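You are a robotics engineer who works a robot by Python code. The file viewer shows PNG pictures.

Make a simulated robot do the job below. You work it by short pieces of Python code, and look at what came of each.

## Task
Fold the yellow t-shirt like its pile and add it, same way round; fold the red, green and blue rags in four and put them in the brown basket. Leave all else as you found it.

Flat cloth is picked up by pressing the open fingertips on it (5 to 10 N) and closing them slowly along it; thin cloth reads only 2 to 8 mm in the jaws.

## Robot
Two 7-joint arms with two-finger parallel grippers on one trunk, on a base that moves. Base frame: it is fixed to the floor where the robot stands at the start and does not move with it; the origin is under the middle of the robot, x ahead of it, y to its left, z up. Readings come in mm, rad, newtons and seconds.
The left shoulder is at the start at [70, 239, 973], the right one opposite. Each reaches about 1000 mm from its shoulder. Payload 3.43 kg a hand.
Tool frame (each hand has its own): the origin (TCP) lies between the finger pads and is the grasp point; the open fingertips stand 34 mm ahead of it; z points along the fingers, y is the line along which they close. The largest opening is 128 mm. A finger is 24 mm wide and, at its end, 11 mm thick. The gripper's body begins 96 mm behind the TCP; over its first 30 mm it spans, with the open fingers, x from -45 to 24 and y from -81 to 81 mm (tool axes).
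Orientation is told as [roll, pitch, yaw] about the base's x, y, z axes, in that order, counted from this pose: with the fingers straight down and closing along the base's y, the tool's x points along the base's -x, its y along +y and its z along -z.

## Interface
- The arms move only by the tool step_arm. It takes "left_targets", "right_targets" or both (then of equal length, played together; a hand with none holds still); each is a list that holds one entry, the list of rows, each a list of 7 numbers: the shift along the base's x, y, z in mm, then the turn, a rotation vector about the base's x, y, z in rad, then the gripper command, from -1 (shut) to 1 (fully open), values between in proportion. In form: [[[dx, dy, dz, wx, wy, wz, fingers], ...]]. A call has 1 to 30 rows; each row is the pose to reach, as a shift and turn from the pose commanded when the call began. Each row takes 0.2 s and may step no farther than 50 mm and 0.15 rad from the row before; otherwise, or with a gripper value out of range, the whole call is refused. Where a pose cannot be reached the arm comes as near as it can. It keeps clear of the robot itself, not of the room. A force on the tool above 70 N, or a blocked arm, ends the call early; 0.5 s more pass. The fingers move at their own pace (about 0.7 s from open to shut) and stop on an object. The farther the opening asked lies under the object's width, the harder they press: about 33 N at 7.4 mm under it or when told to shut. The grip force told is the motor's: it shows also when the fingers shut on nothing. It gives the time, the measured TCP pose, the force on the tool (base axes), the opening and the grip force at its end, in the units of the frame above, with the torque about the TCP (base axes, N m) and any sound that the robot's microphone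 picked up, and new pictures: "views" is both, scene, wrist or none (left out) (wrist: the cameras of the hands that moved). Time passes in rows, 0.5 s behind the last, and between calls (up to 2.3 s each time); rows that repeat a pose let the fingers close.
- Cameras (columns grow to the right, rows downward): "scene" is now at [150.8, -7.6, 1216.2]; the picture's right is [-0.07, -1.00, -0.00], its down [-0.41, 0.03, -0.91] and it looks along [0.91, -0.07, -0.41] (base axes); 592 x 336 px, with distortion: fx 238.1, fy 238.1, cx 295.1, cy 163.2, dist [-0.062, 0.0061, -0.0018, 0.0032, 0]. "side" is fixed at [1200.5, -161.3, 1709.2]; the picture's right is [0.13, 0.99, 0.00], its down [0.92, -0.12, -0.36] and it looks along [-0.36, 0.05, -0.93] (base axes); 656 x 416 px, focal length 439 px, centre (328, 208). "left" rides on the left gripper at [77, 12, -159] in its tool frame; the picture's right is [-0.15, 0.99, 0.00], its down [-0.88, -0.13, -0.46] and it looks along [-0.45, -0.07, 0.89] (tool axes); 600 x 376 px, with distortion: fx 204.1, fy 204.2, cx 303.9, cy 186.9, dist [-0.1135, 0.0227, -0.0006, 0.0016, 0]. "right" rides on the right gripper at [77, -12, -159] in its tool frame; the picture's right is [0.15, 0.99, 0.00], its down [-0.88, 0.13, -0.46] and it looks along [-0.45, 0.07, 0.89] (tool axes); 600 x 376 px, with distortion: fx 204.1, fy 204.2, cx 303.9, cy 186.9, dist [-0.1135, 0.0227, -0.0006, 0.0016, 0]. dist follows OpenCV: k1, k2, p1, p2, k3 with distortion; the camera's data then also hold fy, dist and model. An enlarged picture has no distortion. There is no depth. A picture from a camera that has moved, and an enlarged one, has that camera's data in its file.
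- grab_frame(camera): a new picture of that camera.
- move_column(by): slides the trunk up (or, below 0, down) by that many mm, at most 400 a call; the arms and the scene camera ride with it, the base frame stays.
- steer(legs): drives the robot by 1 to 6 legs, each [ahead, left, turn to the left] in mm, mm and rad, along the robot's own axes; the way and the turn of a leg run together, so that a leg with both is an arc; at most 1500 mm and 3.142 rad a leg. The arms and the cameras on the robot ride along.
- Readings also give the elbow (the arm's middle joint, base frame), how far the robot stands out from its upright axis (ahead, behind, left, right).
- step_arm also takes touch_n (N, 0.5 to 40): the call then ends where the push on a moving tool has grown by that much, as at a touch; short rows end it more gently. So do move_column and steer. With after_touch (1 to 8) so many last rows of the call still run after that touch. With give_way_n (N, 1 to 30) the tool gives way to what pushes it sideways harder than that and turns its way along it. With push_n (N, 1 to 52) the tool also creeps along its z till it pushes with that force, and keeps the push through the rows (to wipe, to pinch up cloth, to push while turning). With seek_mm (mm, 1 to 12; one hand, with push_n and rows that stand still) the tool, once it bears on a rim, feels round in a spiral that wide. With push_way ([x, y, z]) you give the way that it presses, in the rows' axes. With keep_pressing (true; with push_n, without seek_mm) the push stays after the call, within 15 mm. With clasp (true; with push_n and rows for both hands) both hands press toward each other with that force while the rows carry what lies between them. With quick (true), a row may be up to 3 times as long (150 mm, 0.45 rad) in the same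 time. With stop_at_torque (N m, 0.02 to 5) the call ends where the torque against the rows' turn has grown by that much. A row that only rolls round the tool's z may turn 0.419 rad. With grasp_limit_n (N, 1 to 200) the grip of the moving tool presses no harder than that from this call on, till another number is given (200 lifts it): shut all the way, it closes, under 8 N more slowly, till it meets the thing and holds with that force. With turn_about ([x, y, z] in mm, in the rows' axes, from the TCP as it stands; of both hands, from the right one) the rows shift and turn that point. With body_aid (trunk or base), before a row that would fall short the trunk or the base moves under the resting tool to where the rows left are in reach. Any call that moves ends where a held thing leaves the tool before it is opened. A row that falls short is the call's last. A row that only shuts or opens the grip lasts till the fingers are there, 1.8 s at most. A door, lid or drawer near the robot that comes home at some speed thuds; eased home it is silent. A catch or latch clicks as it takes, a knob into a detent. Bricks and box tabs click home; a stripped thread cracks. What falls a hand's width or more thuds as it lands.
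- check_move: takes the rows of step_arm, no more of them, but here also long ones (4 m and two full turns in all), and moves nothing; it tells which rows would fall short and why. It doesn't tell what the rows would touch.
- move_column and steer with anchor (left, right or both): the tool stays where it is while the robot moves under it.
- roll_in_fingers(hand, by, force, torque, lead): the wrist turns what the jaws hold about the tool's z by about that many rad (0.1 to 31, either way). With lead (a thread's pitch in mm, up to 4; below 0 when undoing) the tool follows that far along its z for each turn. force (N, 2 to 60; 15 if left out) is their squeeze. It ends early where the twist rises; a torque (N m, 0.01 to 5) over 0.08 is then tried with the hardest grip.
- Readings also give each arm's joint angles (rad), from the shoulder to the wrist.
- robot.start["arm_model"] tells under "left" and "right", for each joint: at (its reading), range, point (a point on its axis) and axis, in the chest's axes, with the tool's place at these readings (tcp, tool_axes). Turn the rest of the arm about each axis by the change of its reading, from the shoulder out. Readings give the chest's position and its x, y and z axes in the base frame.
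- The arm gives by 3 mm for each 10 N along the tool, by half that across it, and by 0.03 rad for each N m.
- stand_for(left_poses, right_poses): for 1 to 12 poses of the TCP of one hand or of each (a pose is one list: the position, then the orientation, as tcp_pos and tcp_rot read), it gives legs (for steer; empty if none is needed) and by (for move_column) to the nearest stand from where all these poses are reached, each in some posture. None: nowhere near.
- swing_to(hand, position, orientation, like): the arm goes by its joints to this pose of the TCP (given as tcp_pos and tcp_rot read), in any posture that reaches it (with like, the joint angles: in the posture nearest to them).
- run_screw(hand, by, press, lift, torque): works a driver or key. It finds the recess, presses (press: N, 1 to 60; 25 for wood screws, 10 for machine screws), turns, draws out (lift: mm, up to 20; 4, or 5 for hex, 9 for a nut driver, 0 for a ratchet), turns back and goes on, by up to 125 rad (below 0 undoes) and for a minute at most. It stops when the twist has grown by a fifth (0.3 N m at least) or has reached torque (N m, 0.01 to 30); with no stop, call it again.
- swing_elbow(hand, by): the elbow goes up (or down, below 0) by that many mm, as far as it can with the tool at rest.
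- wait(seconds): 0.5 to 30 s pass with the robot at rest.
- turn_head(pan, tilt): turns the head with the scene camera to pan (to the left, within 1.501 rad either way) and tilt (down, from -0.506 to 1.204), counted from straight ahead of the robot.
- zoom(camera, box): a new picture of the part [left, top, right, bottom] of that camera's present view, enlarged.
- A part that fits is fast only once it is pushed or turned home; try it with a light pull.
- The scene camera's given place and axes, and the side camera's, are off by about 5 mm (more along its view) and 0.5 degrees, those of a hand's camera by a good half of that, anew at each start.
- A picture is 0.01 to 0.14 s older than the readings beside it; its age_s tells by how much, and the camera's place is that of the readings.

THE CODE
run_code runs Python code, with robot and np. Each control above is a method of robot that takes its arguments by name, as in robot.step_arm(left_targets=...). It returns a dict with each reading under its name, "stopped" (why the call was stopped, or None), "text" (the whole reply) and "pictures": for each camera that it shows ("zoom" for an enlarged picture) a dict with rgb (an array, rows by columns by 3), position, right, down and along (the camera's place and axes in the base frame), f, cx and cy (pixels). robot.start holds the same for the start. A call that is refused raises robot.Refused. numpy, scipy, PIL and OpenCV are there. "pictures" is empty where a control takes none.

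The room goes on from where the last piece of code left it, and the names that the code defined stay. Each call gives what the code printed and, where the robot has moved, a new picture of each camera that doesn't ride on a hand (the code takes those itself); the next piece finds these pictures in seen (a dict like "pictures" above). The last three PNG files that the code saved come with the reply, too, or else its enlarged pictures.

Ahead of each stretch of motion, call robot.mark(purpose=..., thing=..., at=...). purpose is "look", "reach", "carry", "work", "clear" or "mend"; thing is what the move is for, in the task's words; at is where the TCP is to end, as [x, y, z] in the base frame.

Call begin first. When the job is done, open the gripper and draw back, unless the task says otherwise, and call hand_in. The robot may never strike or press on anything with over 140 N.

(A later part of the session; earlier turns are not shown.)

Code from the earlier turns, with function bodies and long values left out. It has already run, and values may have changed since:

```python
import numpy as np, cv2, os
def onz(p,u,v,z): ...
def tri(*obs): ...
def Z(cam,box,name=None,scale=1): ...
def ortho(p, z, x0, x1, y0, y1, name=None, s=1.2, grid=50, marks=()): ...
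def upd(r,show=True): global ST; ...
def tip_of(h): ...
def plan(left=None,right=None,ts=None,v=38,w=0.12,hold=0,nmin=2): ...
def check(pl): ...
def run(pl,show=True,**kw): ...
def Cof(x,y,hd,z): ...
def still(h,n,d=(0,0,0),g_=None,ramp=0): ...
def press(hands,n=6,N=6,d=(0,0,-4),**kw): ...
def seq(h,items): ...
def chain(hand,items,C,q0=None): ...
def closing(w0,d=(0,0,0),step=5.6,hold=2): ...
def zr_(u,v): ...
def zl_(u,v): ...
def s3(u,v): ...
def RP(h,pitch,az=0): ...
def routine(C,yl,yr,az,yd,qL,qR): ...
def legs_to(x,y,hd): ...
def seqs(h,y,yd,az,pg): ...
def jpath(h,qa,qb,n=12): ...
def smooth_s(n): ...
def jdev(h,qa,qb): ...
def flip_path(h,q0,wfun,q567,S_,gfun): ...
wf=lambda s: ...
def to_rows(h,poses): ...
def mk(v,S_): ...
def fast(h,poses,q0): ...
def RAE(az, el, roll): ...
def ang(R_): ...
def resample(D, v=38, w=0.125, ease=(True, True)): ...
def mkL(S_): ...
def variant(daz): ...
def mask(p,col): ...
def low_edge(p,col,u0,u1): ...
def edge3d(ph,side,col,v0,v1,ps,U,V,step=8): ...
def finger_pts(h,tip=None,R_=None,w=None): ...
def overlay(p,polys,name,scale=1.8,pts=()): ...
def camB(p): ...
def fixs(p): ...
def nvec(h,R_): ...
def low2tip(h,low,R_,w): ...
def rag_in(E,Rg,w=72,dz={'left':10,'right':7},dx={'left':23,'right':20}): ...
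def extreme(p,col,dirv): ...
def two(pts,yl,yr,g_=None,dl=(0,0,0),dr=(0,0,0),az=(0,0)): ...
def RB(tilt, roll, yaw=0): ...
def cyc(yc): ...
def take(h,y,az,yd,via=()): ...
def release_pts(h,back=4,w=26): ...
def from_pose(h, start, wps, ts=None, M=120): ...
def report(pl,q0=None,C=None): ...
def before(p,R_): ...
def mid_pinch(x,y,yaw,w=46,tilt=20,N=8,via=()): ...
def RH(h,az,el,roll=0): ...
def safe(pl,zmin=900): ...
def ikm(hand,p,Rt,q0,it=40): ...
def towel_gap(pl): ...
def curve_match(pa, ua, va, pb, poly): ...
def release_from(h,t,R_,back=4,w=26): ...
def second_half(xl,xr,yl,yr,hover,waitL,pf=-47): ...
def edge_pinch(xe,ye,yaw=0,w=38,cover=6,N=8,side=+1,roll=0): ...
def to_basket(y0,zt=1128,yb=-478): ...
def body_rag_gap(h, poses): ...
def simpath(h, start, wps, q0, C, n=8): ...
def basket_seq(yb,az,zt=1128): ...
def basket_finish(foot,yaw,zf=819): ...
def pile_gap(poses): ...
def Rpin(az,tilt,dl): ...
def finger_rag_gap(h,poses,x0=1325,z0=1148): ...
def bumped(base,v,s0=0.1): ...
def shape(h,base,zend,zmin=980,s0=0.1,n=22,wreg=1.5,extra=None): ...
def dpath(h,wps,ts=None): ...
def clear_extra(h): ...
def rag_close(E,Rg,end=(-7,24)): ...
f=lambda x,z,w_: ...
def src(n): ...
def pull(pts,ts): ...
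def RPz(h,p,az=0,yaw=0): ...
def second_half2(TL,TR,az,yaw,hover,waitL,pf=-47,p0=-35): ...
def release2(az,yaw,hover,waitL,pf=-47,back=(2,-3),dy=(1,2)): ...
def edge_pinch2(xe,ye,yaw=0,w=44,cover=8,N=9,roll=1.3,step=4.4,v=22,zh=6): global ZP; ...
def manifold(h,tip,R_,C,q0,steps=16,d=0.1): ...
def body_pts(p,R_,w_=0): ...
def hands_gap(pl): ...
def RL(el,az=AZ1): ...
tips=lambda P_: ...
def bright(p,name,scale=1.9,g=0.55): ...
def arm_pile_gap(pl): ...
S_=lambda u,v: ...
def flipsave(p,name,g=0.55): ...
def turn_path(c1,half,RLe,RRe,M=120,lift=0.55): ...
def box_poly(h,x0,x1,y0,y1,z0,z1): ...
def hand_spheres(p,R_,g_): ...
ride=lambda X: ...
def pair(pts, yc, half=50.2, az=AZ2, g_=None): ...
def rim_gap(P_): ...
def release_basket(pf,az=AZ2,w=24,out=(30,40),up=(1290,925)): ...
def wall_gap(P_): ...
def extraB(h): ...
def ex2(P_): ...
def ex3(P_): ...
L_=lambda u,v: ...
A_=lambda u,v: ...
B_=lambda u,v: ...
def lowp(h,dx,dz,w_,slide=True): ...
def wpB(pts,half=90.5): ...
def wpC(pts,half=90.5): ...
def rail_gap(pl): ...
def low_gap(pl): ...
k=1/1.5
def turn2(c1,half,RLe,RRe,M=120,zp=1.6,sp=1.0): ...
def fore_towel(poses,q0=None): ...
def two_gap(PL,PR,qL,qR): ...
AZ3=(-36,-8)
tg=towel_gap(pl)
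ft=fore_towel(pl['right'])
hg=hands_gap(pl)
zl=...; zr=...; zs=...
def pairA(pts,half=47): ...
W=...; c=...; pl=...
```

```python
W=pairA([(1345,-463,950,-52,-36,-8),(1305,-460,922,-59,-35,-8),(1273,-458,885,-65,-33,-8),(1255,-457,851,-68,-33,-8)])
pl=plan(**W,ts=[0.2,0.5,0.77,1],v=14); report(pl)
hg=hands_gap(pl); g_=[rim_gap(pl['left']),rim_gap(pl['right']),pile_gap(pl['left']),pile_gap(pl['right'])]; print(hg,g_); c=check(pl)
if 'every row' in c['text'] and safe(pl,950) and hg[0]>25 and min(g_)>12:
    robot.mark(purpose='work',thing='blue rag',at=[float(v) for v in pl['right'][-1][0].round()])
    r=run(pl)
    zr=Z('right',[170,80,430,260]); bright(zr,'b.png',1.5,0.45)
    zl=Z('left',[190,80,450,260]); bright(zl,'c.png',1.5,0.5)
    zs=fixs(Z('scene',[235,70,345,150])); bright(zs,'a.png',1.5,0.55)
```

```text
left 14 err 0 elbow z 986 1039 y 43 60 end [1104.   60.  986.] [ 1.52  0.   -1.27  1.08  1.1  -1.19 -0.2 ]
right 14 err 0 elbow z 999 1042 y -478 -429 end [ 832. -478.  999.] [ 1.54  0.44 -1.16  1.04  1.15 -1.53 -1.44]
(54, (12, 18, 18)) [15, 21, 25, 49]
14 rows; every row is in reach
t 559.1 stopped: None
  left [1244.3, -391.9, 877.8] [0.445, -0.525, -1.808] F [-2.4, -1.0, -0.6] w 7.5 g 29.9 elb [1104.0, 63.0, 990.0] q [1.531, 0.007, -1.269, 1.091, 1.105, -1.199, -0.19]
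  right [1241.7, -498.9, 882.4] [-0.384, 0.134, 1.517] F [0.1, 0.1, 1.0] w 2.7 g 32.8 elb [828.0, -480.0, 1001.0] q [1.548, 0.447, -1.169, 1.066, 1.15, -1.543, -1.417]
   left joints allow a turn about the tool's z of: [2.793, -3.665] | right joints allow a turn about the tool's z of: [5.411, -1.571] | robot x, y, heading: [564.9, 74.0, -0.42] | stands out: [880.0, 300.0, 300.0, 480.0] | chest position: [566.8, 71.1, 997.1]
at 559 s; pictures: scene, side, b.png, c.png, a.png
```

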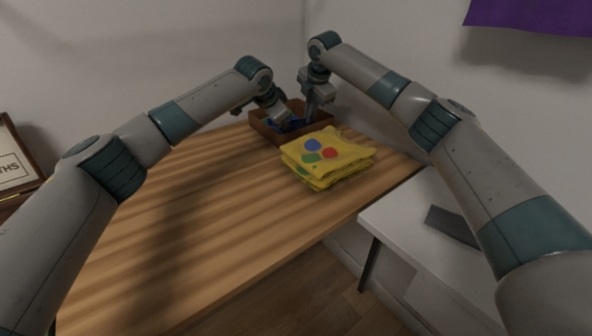

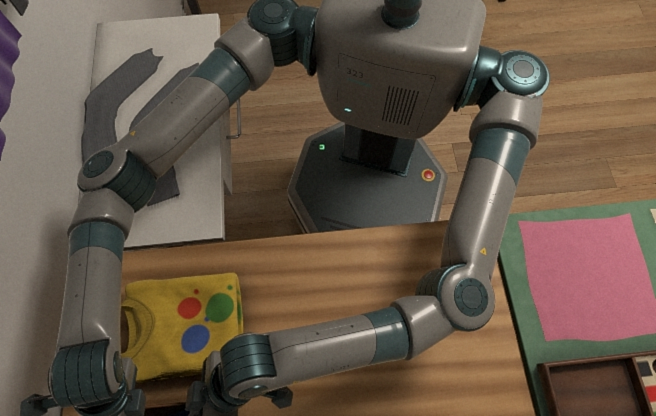

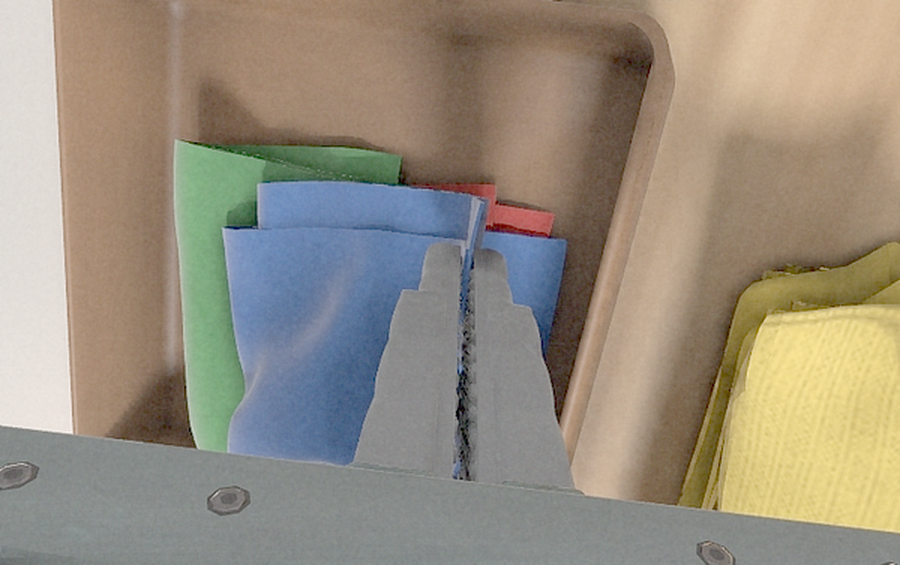

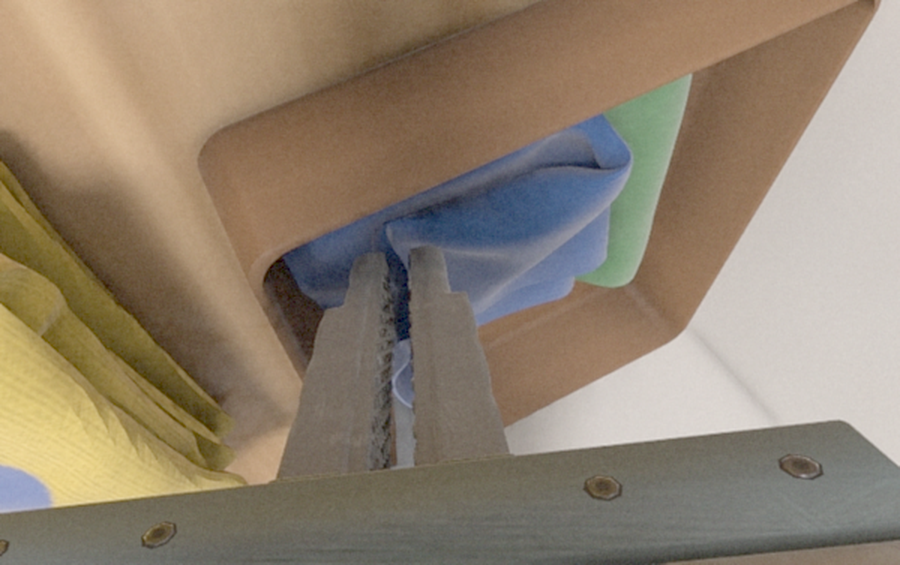

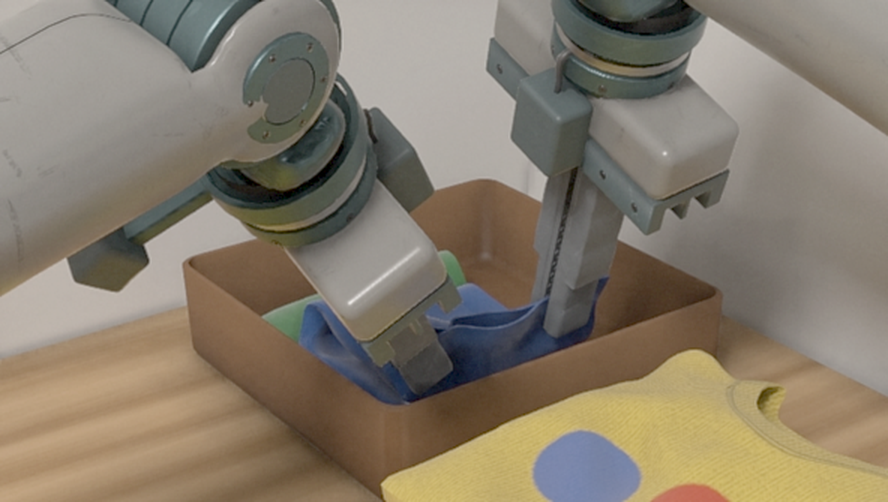

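```python
print('fold top corner',tri((zr,223*k,229*k),(zl,606*k,262*k)),'inner',tri((zr,259*k,184*k),(zl,573*k,290*k)))
print('tail corner',onz(zr,566*k,240*k,808).round(),'green',tri((zr,176*k,141*k),(zl,630*k,283*k)))
print('left fold',tri((zl,630*k,160*k),(zs,305*k,305*k)))
ortho(zr,835,1180,1450,-620,-340,'b.png',s=2.5); ortho(zl,840,1180,1450,-620,-340,'a.png',s=2.5)
def rel3(h,a_,pf=-68,w=22):
    R_=RP(h,pf,a_); n_=nvec(h,R_); a=tip_of(h)+[-2,0,-4]; e=a+n_*(w/2-1); z=R_[:,2]
    return seq(h,[(a+n_*2,R_,11 if h=='left' else 8),(a+n_*7,R_,18),(e+[-4,0,0],R_,w),(e+[-11,0,2],RP(h,pf-2,a_),w),(e+[-17,0,9],RP(h,pf-4,a_),w),(e+[-22,1,22],RP(h,pf-5,a_),w),(e+[-25,2,42],RP(h,pf-5,a_),w),(e+[-26,3,66],RP(h,pf-5,a_),w),(e+[-26,3,80],RP(h,pf-5,a_),w)])
pl={'left':rel3('left',-33),'right':rel3('right',-8)}
for h in pl: print(h,[rim_gap([Q]) for Q in pl[h]],[pile_gap([Q]) for Q in pl[h]],[(Q[0]+34*Q[1][:,2]).round().astype(int).tolist() for Q in pl[h]])
print(hands_gap(pl)); report(pl); c=check(pl)
```

```text
fold top corner (array([1371.89315029, -499.94489816,  835.58536962]), [0.3, 0.3]) inner (array([1358.13262106, -521.18044412,  830.78527251]), [0.1, 0.1])
tail corner [1230. -520.  808.] green (array([1394.21669306, -533.15812933,  837.83153833]), [0.9, 0.9])
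left fold (array([1346.69086118, -400.67642544,  853.46814388]), [1.0, 1.0])
left [11, 12, 12, 8, 7, 7, 22, 45, 59] [22, 23, 25, 30, 41, 56, 76, 100, 114] [[1255, -410, 848], [1259, -410, 850], [1258, -410, 851], [1251, -410, 853], [1245, -410, 860], [1240, -409, 873], [1237, -408, 893], [1236, -407, 917], [1236, -407, 931]]
right [15, 15, 12, 8, 6, 7, 23, 46, 60] [46, 48, 49, 55, 66, 81, 101, 125, 139] [[1254, -504, 848], [1259, -504, 850], [1257, -504, 851], [1250, -504, 853], [1244, -504, 860], [1239, -503, 873], [1236, -502, 893], [1235, -501, 917], [1235, -501, 931]]
(54, (5, 18, 18))
left 9 err 0 elbow z 985 1036 y 50 60 end [1096.   51. 1036.] [ 1.63 -0.03 -1.19  1.01  1.24 -1.31 -0.23]
right 9 err 0 elbow z 997 1056 y -479 -458 end [ 845. -459. 1057.] [ 1.69  0.38 -1.17  0.91  1.21 -1.7  -1.51]
9 rows; every row is in reach
at 559 s; pictures: scene, side, b.png, a.png
```

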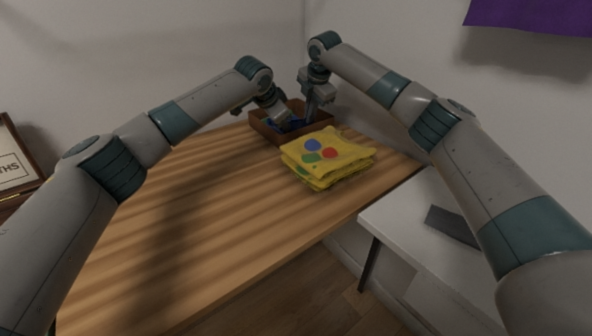

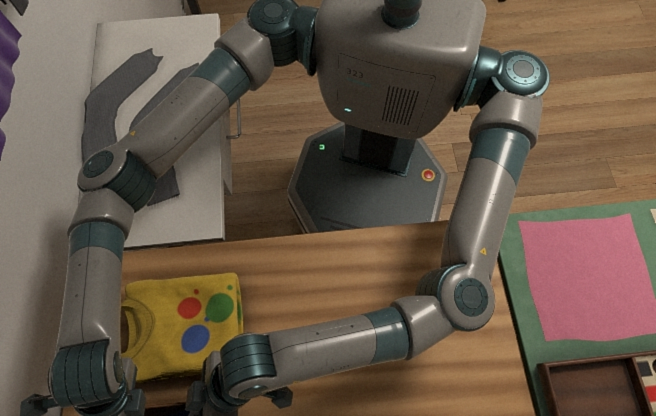

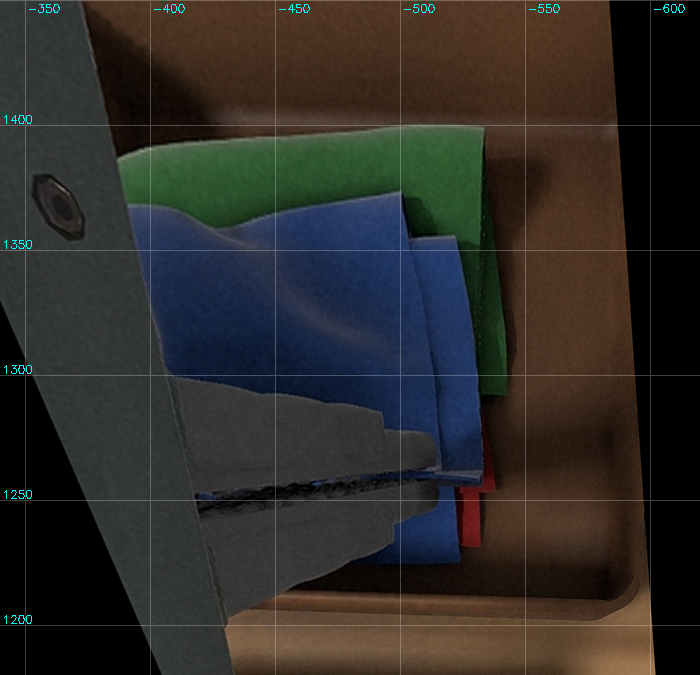

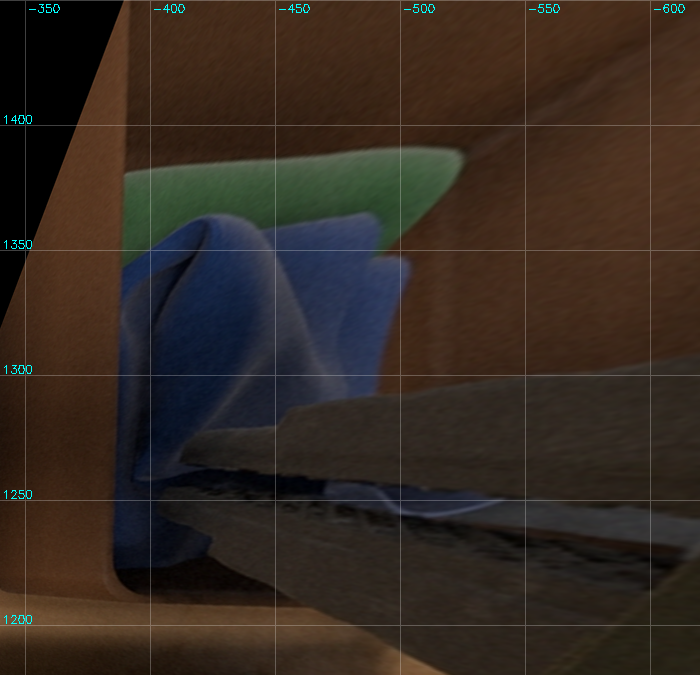

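```python
if 'every row' in c['text'] and safe(pl,950):
    robot.mark(purpose='clear',thing='blue rag',at=[float(v) for v in pl['right'][-1][0].round()])
    r=run(pl)
    zr=Z('right',[190,80,450,260]); bright(zr,'b.png',1.5,0.45)
    zl=Z('left',[170,90,430,270]); bright(zl,'c.png',1.5,0.5)
    zs=fixs(Z('scene',[240,85,340,150])); bright(zs,'a.png',1.5,0.55)
```

```text
t 561.3 stopped: None
  left [1227.5, -388.7, 958.2] [0.349, -0.553, -1.758] F [-3.1, -0.2, -1.4] w 21.4 g 0.0 elb [1098.0, 56.0, 1038.0] q [1.635, -0.016, -1.194, 1.037, 1.237, -1.306, -0.208]
  right [1225.7, -496.1, 962.5] [-0.297, 0.133, 1.529] F [0.0, 0.6, 0.3] w 21.8 g 0.1 elb [841.0, -461.0, 1059.0] q [1.691, 0.389, -1.176, 0.934, 1.216, -1.705, -1.491]
   left joints allow a turn about the tool's z of: [2.793, -3.665] | right joints allow a turn about the tool's z of: [4.887, -1.396] | robot x, y, heading: [564.9, 74.0, -0.42] | stands out: [870.0, 300.0, 300.0, 460.0] | chest position: [566.7, 71.3, 997.7]
at 561 s; pictures: scene, side, b.png, c.png, a.png
```

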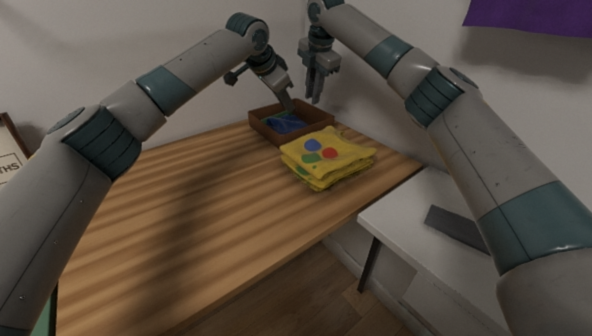

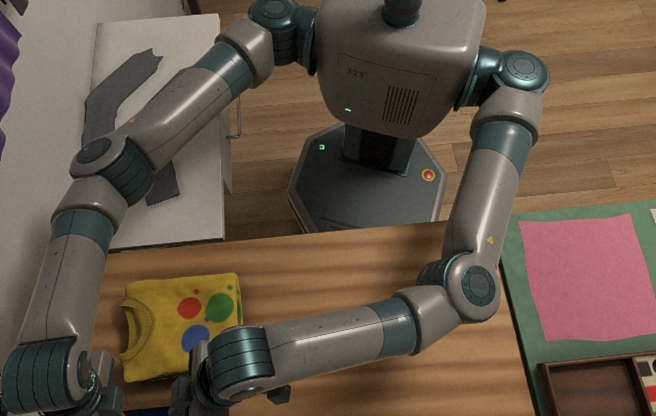

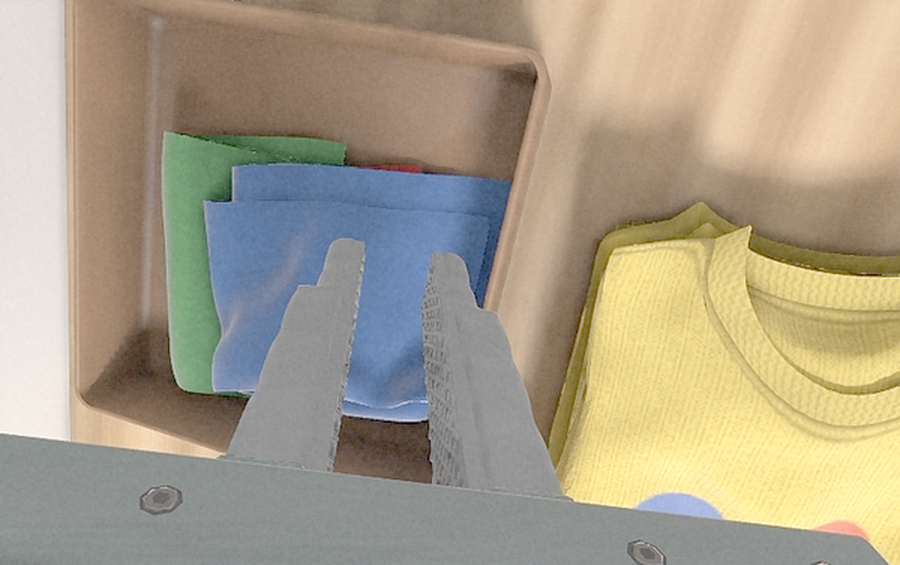

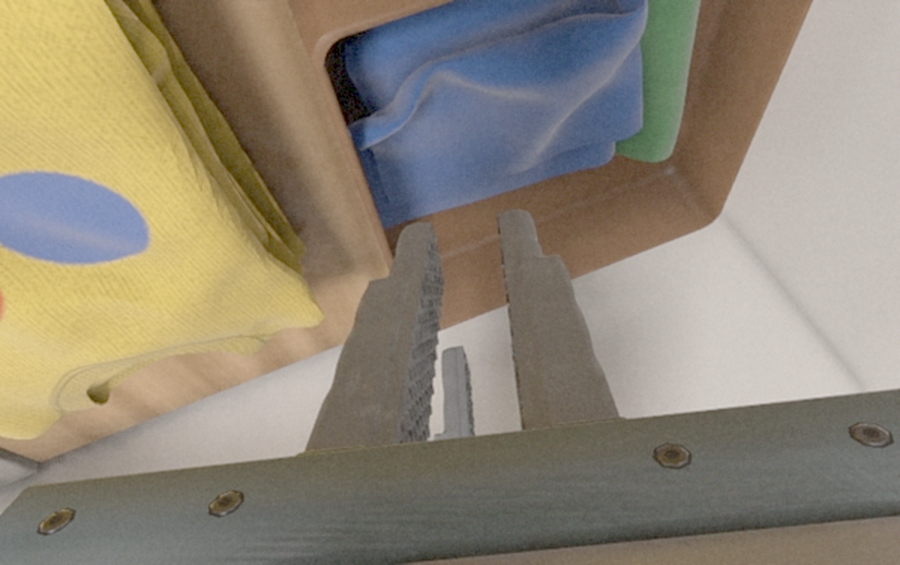

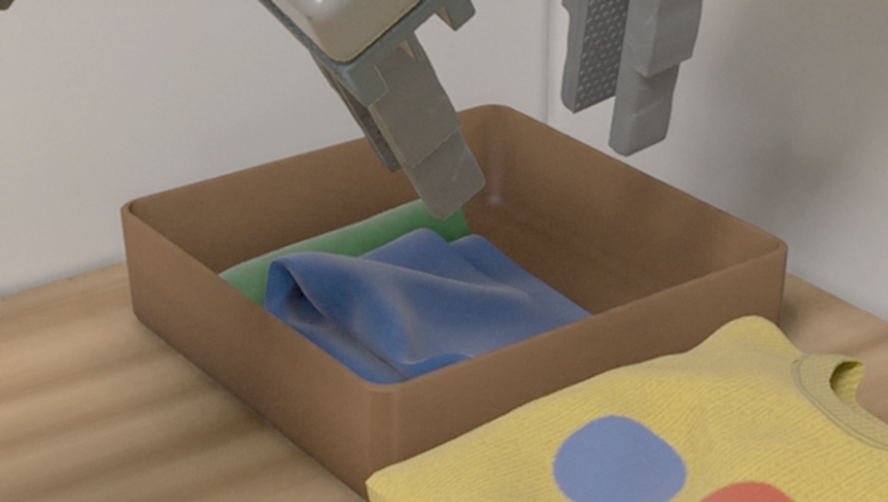

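```python
zl2=Z('left',[230,50,410,190]); bright(zl2,'c.png',1.5,0.5)
zs2=fixs(Z('scene',[260,105,315,135])); bright(zs2,'a.png',1.6,0.5)
zd=Z('side',[70,380,240,416]); bright(zd,'b.png',1.4,0.5)
print('peak',tri((zl,647*k,8*k),(zs,272*k,262*k)),tri((zr,213*k,390*k),(zs,272*k,262*k)))
```

```text
peak (array([1352.62443704, -405.47378519,  849.01128818]), [1.8, 1.8]) (array([1349.81502415, -400.48676522,  851.70934541]), [2.0, 2.0])
at 561 s; pictures: c.png, a.png, b.png
```

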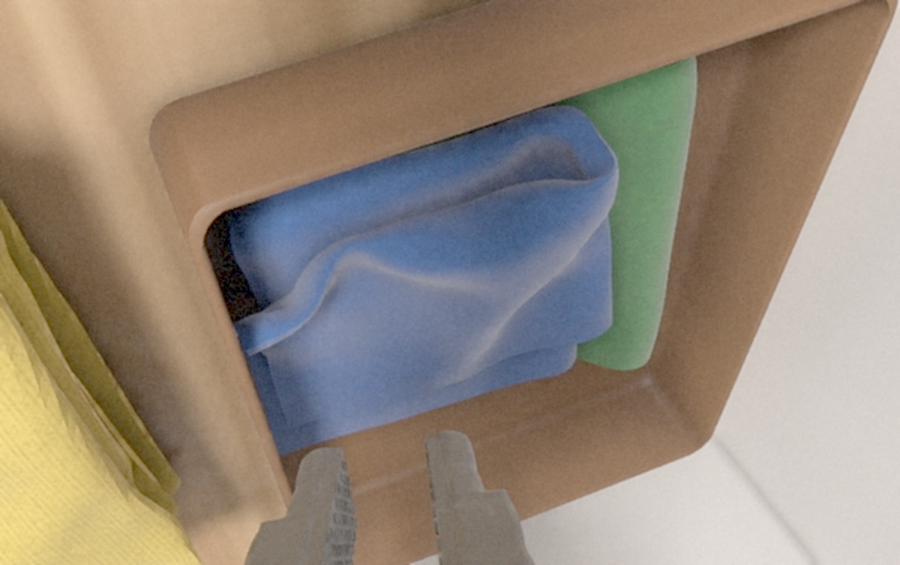

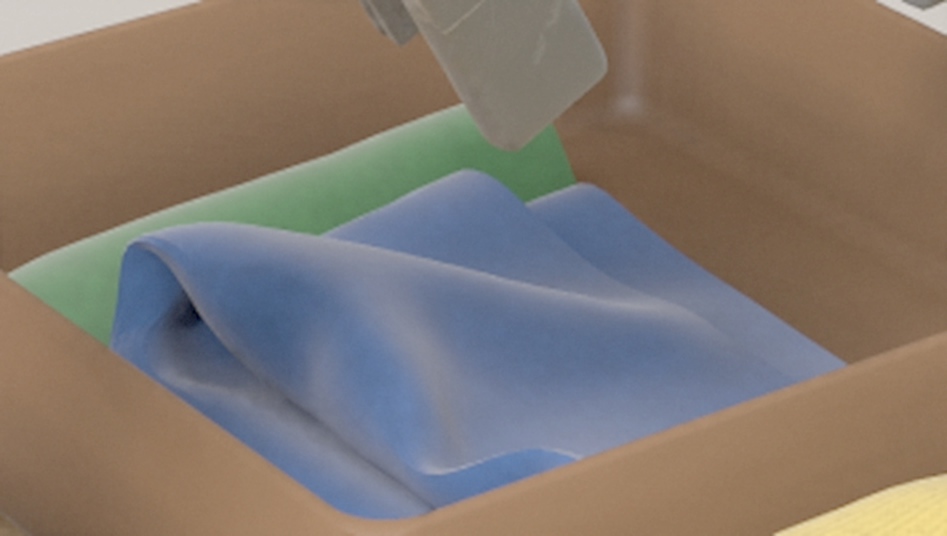

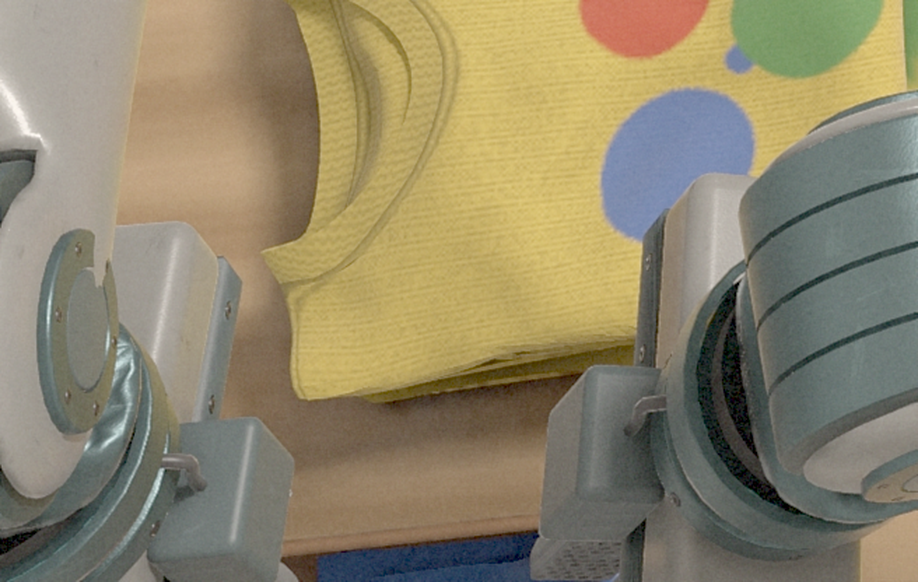

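```python
k2=1/1.6
print('peak',tri((zl2,612*k,170*k),(zs2,140*k2,242*k2)))
print('knee',tri((zl2,345*k,258*k),(zs2,430*k2,470*k2)))
for uv in ((322,295),(300,330),(250,350)):
    print(uv,[tri((zl2,uv[0]*k,uv[1]*k),(zs2,a*k2,b*k2))[1][0] for a,b in ((500,456),(540,448),(580,458))],[tri((zl2,uv[0]*k,uv[1]*k),(zs2,a*k2,b*k2))[0].round().tolist() for a,b in ((500,456),(540,448),(580,458))])
print('side',tri((zl2,250*k,350*k),(zd,535/1.4,535/1.4)),tri((zl2,250*k,350*k),(zd,510/1.4,537/1.4)))
pr=robot.grab_frame(camera='right')['pictures']['right']
ortho(zl2,828,1180,1450,-620,-340,'a.png',s=2.5); ortho(zr,828,1180,1450,-620,-340,'b.png',s=2.5)
zd=Z('side',[120,396,190,416]); bright(zd,'c.png',1.4,0.45)
```

```text
peak (array([1350.18951235, -405.28832312,  849.71855088]), [0.1, 0.1])
knee (array([1258.24124646, -412.47214477,  834.86139987]), [0.8, 0.8])
(322, 295) [0.2, 3.0, 4.9] [[1247.0, -420.0, 840.0], [1247.0, -428.0, 836.0], [1248.0, -437.0, 829.0]]
(300, 330) [4.8, 1.8, 0.1] [[1235.0, -415.0, 851.0], [1235.0, -423.0, 847.0], [1236.0, -431.0, 840.0]]
(250, 350) [5.7, 2.8, 1.2] [[1216.0, -402.0, 864.0], [1216.0, -409.0, 861.0], [1216.0, -417.0, 854.0]]
side (array([1215.32491307, -464.19258157,  805.75540958]), [2.1, 2.1]) (array([1215.35479859, -477.86025798,  791.08762578]), [2.4, 2.4])
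at 561 s; pictures: a.png, b.png, c.png
```

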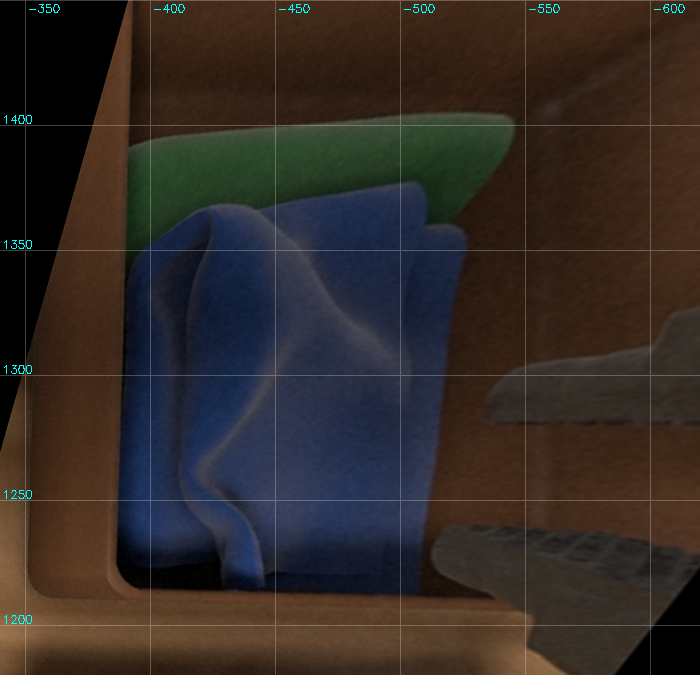

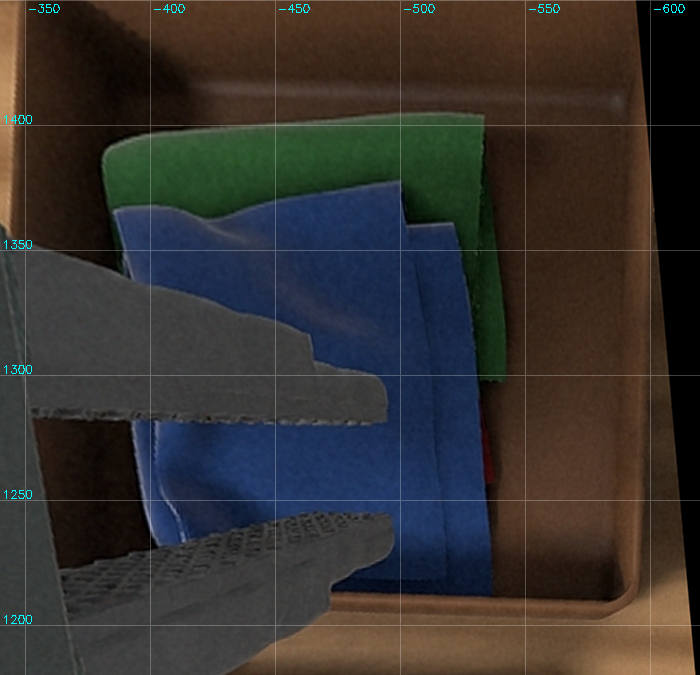

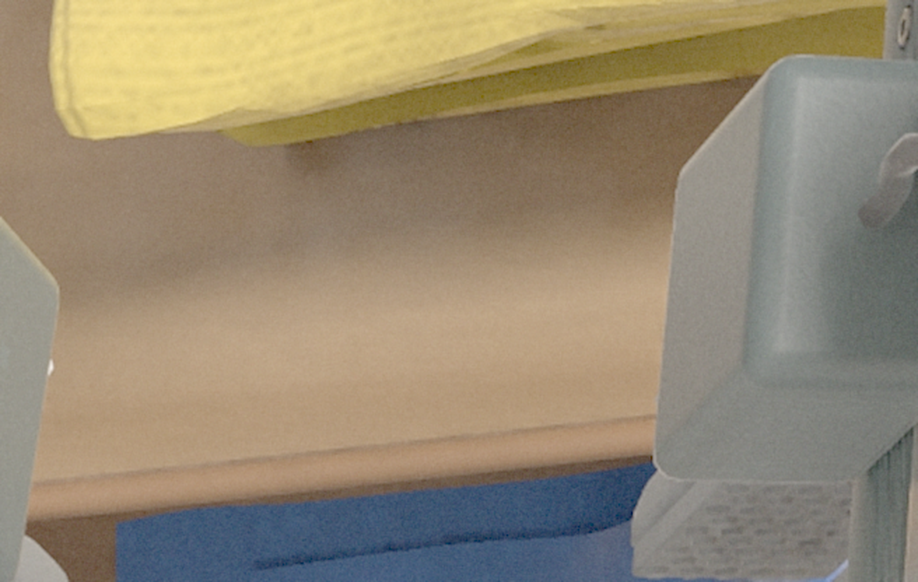

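```python
RLp=RP('left',-62,-32); RRp=RP('right',-52,-8)
WL=[(np.array([1320,-418,905.]),RP('left',-66,-32),4),(np.array([1346,-422,868.]),RLp,4),(np.array([1347,-422,836.]),RLp,4)]
WR=[(np.array([1345,-505,905.]),RP('right',-59,-8),4),(np.array([1387,-508,864.]),RRp,4),(np.array([1388,-508,832.]),RRp,4)]
pl=plan(left=WL,right=WR,ts=[0.45,0.75,1],v=22); report(pl)
hg=hands_gap(pl); g_=[rim_gap(pl['left']),rim_gap(pl['right']),pile_gap(pl['left']),pile_gap(pl['right'])]; print(hg,g_,wall_gap(pl['right'])); c=check(pl)
low={h:[(pl[h][-1][0]+[0,0,-12],pl[h][-1][1],pl[h][-1][2])] for h in pl}; print([rim_gap(low[h]) for h in low],[pile_gap(low[h]) for h in low])
```

```text
left 12 err 0 elbow z 995 1038 y 8 50 end [1074.   13.  996.] [ 1.54 -0.13 -1.27  0.62  1.13 -1.02 -0.53]
right 12 err 0 elbow z 996 1058 y -454 -381 end [ 897. -395.  997.] [ 1.54  0.19 -1.14  0.52  1.12 -1.07 -1.65]
(45, (6, 18, 18)) [12, 24, 61, 68] 69
12 rows; every row is in reach
[5, 29] [56, 64]
at 561 s; pictures: scene, side
```

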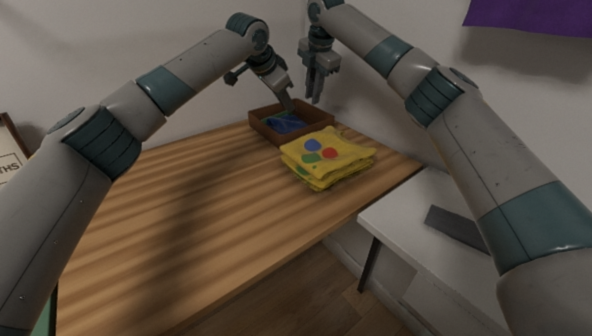

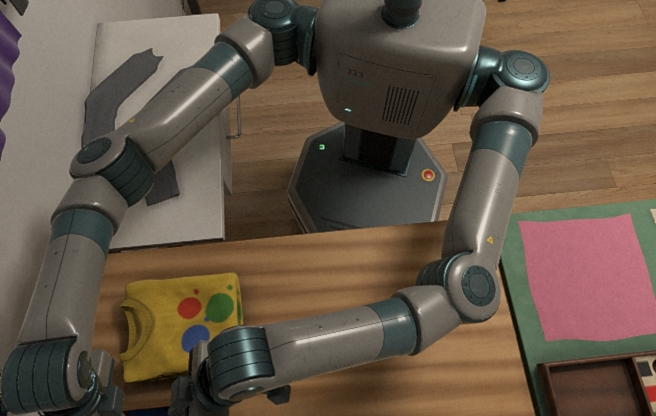

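```python
RLp=RP('left',-58,-32); RRp=RP('right',-47,-8)
WL=[(np.array([1322,-419,905.]),RP('left',-64,-32),4),(np.array([1352,-424,874.]),RLp,4),(np.array([1353,-425,840.]),RLp,4)]
WR=[(np.array([1348,-505,905.]),RP('right',-56,-8),4),(np.array([1391,-508,868.]),RRp,4),(np.array([1392,-508,833.]),RRp,4)]
pl=plan(left=WL,right=WR,ts=[0.45,0.75,1],v=22); report(pl)
hg=hands_gap(pl); g_=[rim_gap(pl['left']),rim_gap(pl['right']),pile_gap(pl['left']),pile_gap(pl['right'])]; print(hg,g_,wall_gap(pl['right'])); c=check(pl)
if 'every row' in c['text'] and safe(pl,950) and hg[0]>25 and min(g_)>10:
    robot.mark(purpose='work',thing='blue and green rags',at=[float(v) for v in (pl['left'][-1][0]+[0,0,-9]).round()])
    r=run(pl)
    if not r['stopped']:
        r=press(['left','right'],n=5,N=4,d=(0,0,-3)); print(tip_of('left'),tip_of('right'))
    zr=Z('right',[190,80,450,260]); bright(zr,'b.png',1.5,0.45)
    zl=Z('left',[150,90,410,270]); bright(zl,'c.png',1.5,0.5)
    zs=fixs(Z('scene',[240,85,340,150])); bright(zs,'a.png',1.5,0.55)
```

```text
left 12 err 0 elbow z 994 1037 y 12 50 end [1076.   16.  994.] [ 1.54 -0.12 -1.3   0.66  1.08 -0.99 -0.49]
right 12 err 0 elbow z 976 1057 y -455 -412 end [ 879. -421.  976.] [ 1.49  0.26 -1.13  0.68  1.07 -1.01 -1.55]
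(44, (6, 18, 18)) [16, 21, 59, 61] 69
12 rows; every row is in reach
t 564.2 stopped: None
  left [1338.4, -406.9, 863.9] [0.634, -0.468, -1.889] F [-3.4, 0.0, -0.8] w 4.1 g 0.0 elb [1080.0, 23.0, 995.0] q [1.539, -0.101, -1.304, 0.707, 1.061, -0.997, -0.461]
  right [1369.3, -504.1, 858.0] [-0.757, 0.105, 1.478] F [-1.5, 0.0, 1.6] w 4.8 g 0.1 elb [873.0, -428.0, 979.0] q [1.489, 0.284, -1.155, 0.73, 1.075, -1.012, -1.52]
   left joints allow a turn about the tool's z of: [2.443, -3.665] | right joints allow a turn about the tool's z of: [4.887, -1.396] | robot x, y, heading: [564.9, 74.0, -0.42] | stands out: [1010.0, 300.0, 300.0, 420.0] | chest position: [567.2, 71.1, 999.5]
t 565.6 stopped: None
  left [1338.5, -407.0, 851.6] [0.634, -0.468, -1.89] F [-2.8, -0.9, 0.2] w 4.1 g 0.0 elb [1080.0, 23.0, 988.0] q [1.522, -0.101, -1.306, 0.709, 1.049, -0.983, -0.457]
  right [1369.3, -504.2, 853.2] [-0.757, 0.105, 1.478] F [-0.7, -0.4, 1.0] w 4.8 g 0.0 elb [873.0, -428.0, 976.0] q [1.482, 0.284, -1.154, 0.728, 1.073, -1.005, -1.522]
   left joints allow a turn about the tool's z of: [2.443, -3.665] | right joints allow a turn about the tool's z of: [4.887, -1.396] | robot x, y, heading: [564.9, 74.0, -0.42] | stands out: [1010.0, 300.0, 300.0, 410.0] | chest position: [567.1, 71.2, 999.5]
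[1353.7455472  -425.05301014  827.15287102] [1392.30880817 -508.94274098  828.62153067]
at 566 s; pictures: scene, side, b.png, c.png, a.png
```

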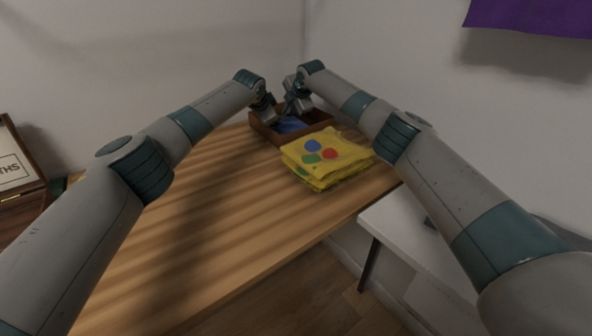

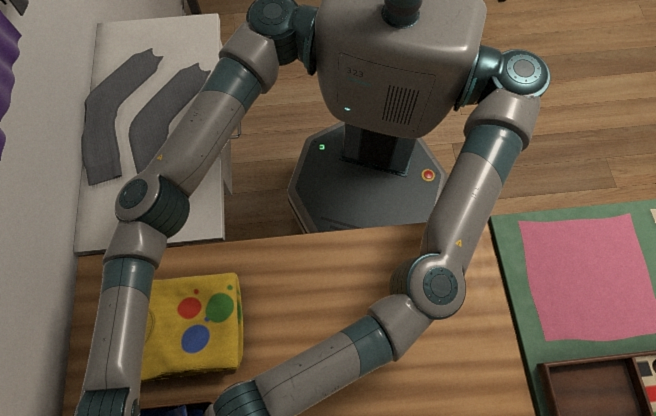

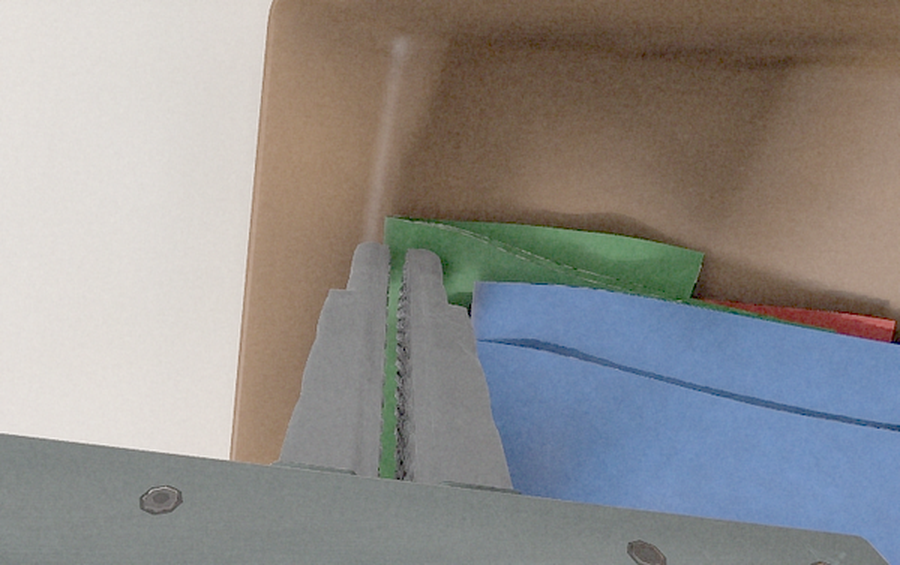

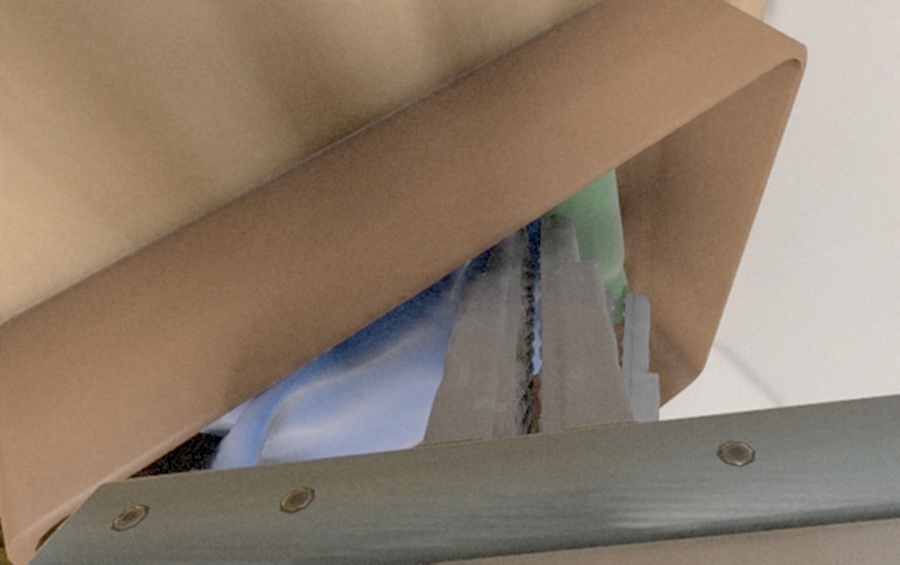

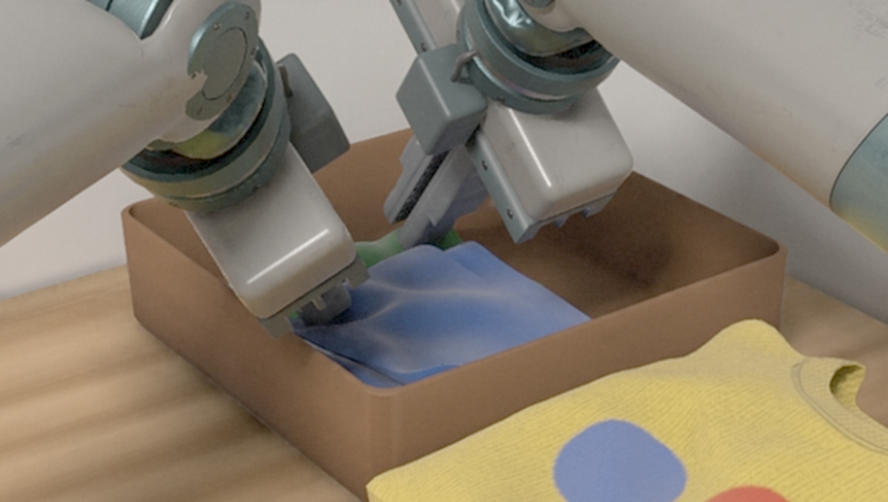

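```python
r=upd(robot.step_arm(left_targets=[still('left',5,(0,0,-2),ramp=1)],right_targets=[still('right',5,(0,0,-7),ramp=2)],push_n=5,push_way=[0,0,-1])); print(tip_of('left'),tip_of('right'))
zs=fixs(Z('scene',[240,85,340,150])); bright(zs,'a.png',1.5,0.55)
```

```text
t 567.0 stopped: None
  left [1338.2, -407.0, 848.3] [0.637, -0.469, -1.892] F [-2.7, -0.8, 4.2] w 3.7 g 0.1 elb [1080.0, 23.0, 985.0] q [1.515, -0.099, -1.307, 0.71, 1.042, -0.976, -0.456]
  right [1369.0, -503.6, 847.6] [-0.761, 0.105, 1.478] F [-0.7, -0.8, 3.7] w 4.4 g 0.0 elb [873.0, -428.0, 972.0] q [1.471, 0.284, -1.154, 0.731, 1.068, -0.997, -1.518]
   left joints allow a turn about the tool's z of: [2.618, -3.665] | right joints allow a turn about the tool's z of: [4.887, -1.396] | robot x, y, heading: [564.9, 74.0, -0.42] | stands out: [1010.0, 300.0, 300.0, 420.0] | chest position: [566.4, 71.6, 999.5]
[1353.48822297 -425.10660519  823.91924762] [1392.10796388 -508.34211699  823.11460983]
at 567 s; pictures: scene, side, a.png
```

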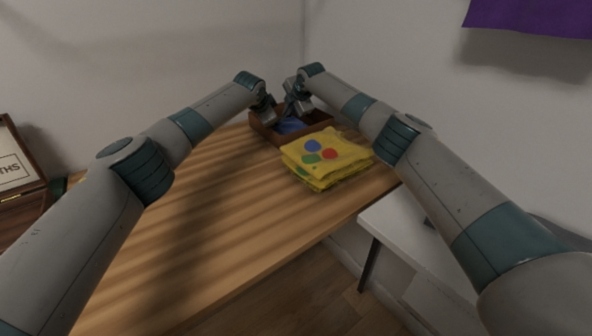

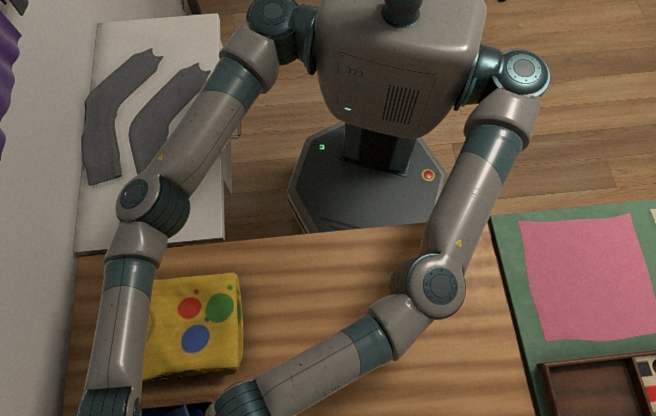

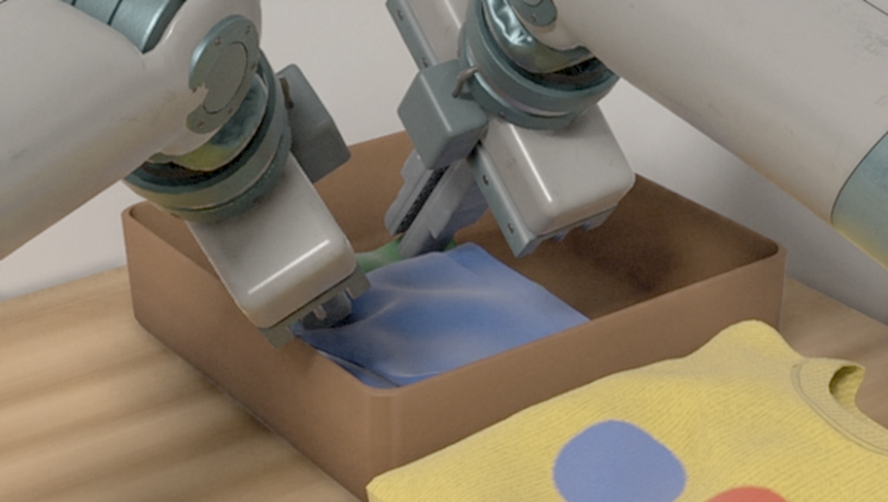

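```python
tl,tr=tip_of('left'),tip_of('right')
WL=[(tl+[-1,1,42],RLp,None),(np.array([1335,-400,915.]),RP('left',-56,-30),30),(np.array([1300,-345,965.]),RP('left',-52,-28),80)]
WR=[(tr+[-1,0,42],RRp,None),(np.array([1368,-503,915.]),RP('right',-47,-8),30),(np.array([1320,-480,965.]),RP('right',-47,-10),80)]
pl=plan(left=WL,right=WR,ts=[0.28,0.6,1],v=22); report(pl)
hg=hands_gap(pl); g_=[rim_gap(pl['left'][1:]),rim_gap(pl['right']),pile_gap(pl['left']),pile_gap(pl['right'])]; print(hg,g_,wall_gap(pl['right']),towel_gap(pl),fore_towel(pl['right'])); c=check(pl)
if 'every row' in c['text'] and safe(pl,950) and hg[0]>25 and min(g_)>8:
    robot.mark(purpose='clear',thing='blue and green rags',at=[float(v) for v in pl['right'][-1][0].round()])
    r=run(pl)
    zr=Z('right',[220,70,500,270]); bright(zr,'b.png',1.5,0.45)
    zl=Z('left',[130,90,390,270]); bright(zl,'c.png',1.5,0.5)
    zs=fixs(Z('scene',[240,85,340,150])); bright(zs,'a.png',1.5,0.55)
```

```text
left 11 err 0 elbow z 988 1057 y 14 104 end [1120.  105. 1057.] [ 1.69  0.11 -1.32  1.24  1.   -1.31 -0.18]
right 11 err 0 elbow z 975 1029 y -478 -419 end [ 830. -478. 1030.] [ 1.61  0.44 -1.15  1.13  1.06 -1.3  -1.28]
(44, (0, 18, 18)) [18, 21, 56, 60] 69 105 91
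11 rows; every row is in reach
t 569.8 stopped: None
  left [1281.2, -329.2, 985.6] [0.721, -0.375, -1.883] F [-3.3, -1.0, -1.2] w 80.2 g 0.2 elb [1120.0, 107.0, 1058.0] q [1.693, 0.117, -1.321, 1.258, 1.002, -1.325, -0.171]
  right [1297.2, -474.4, 987.5] [-0.752, 0.122, 1.447] F [-0.4, -0.6, 0.1] w 79.6 g 0.0 elb [828.0, -479.0, 1029.0] q [1.614, 0.443, -1.143, 1.15, 1.054, -1.316, -1.267]
   left joints allow a turn about the tool's z of: [2.967, -3.84] | right joints allow a turn about the tool's z of: [5.236, -1.745] | robot x, y, heading: [564.9, 74.0, -0.42] | stands out: [960.0, 300.0, 340.0, 480.0] | chest position: [566.9, 71.4, 998.0]
at 570 s; pictures: scene, side, b.png, c.png, a.png
```

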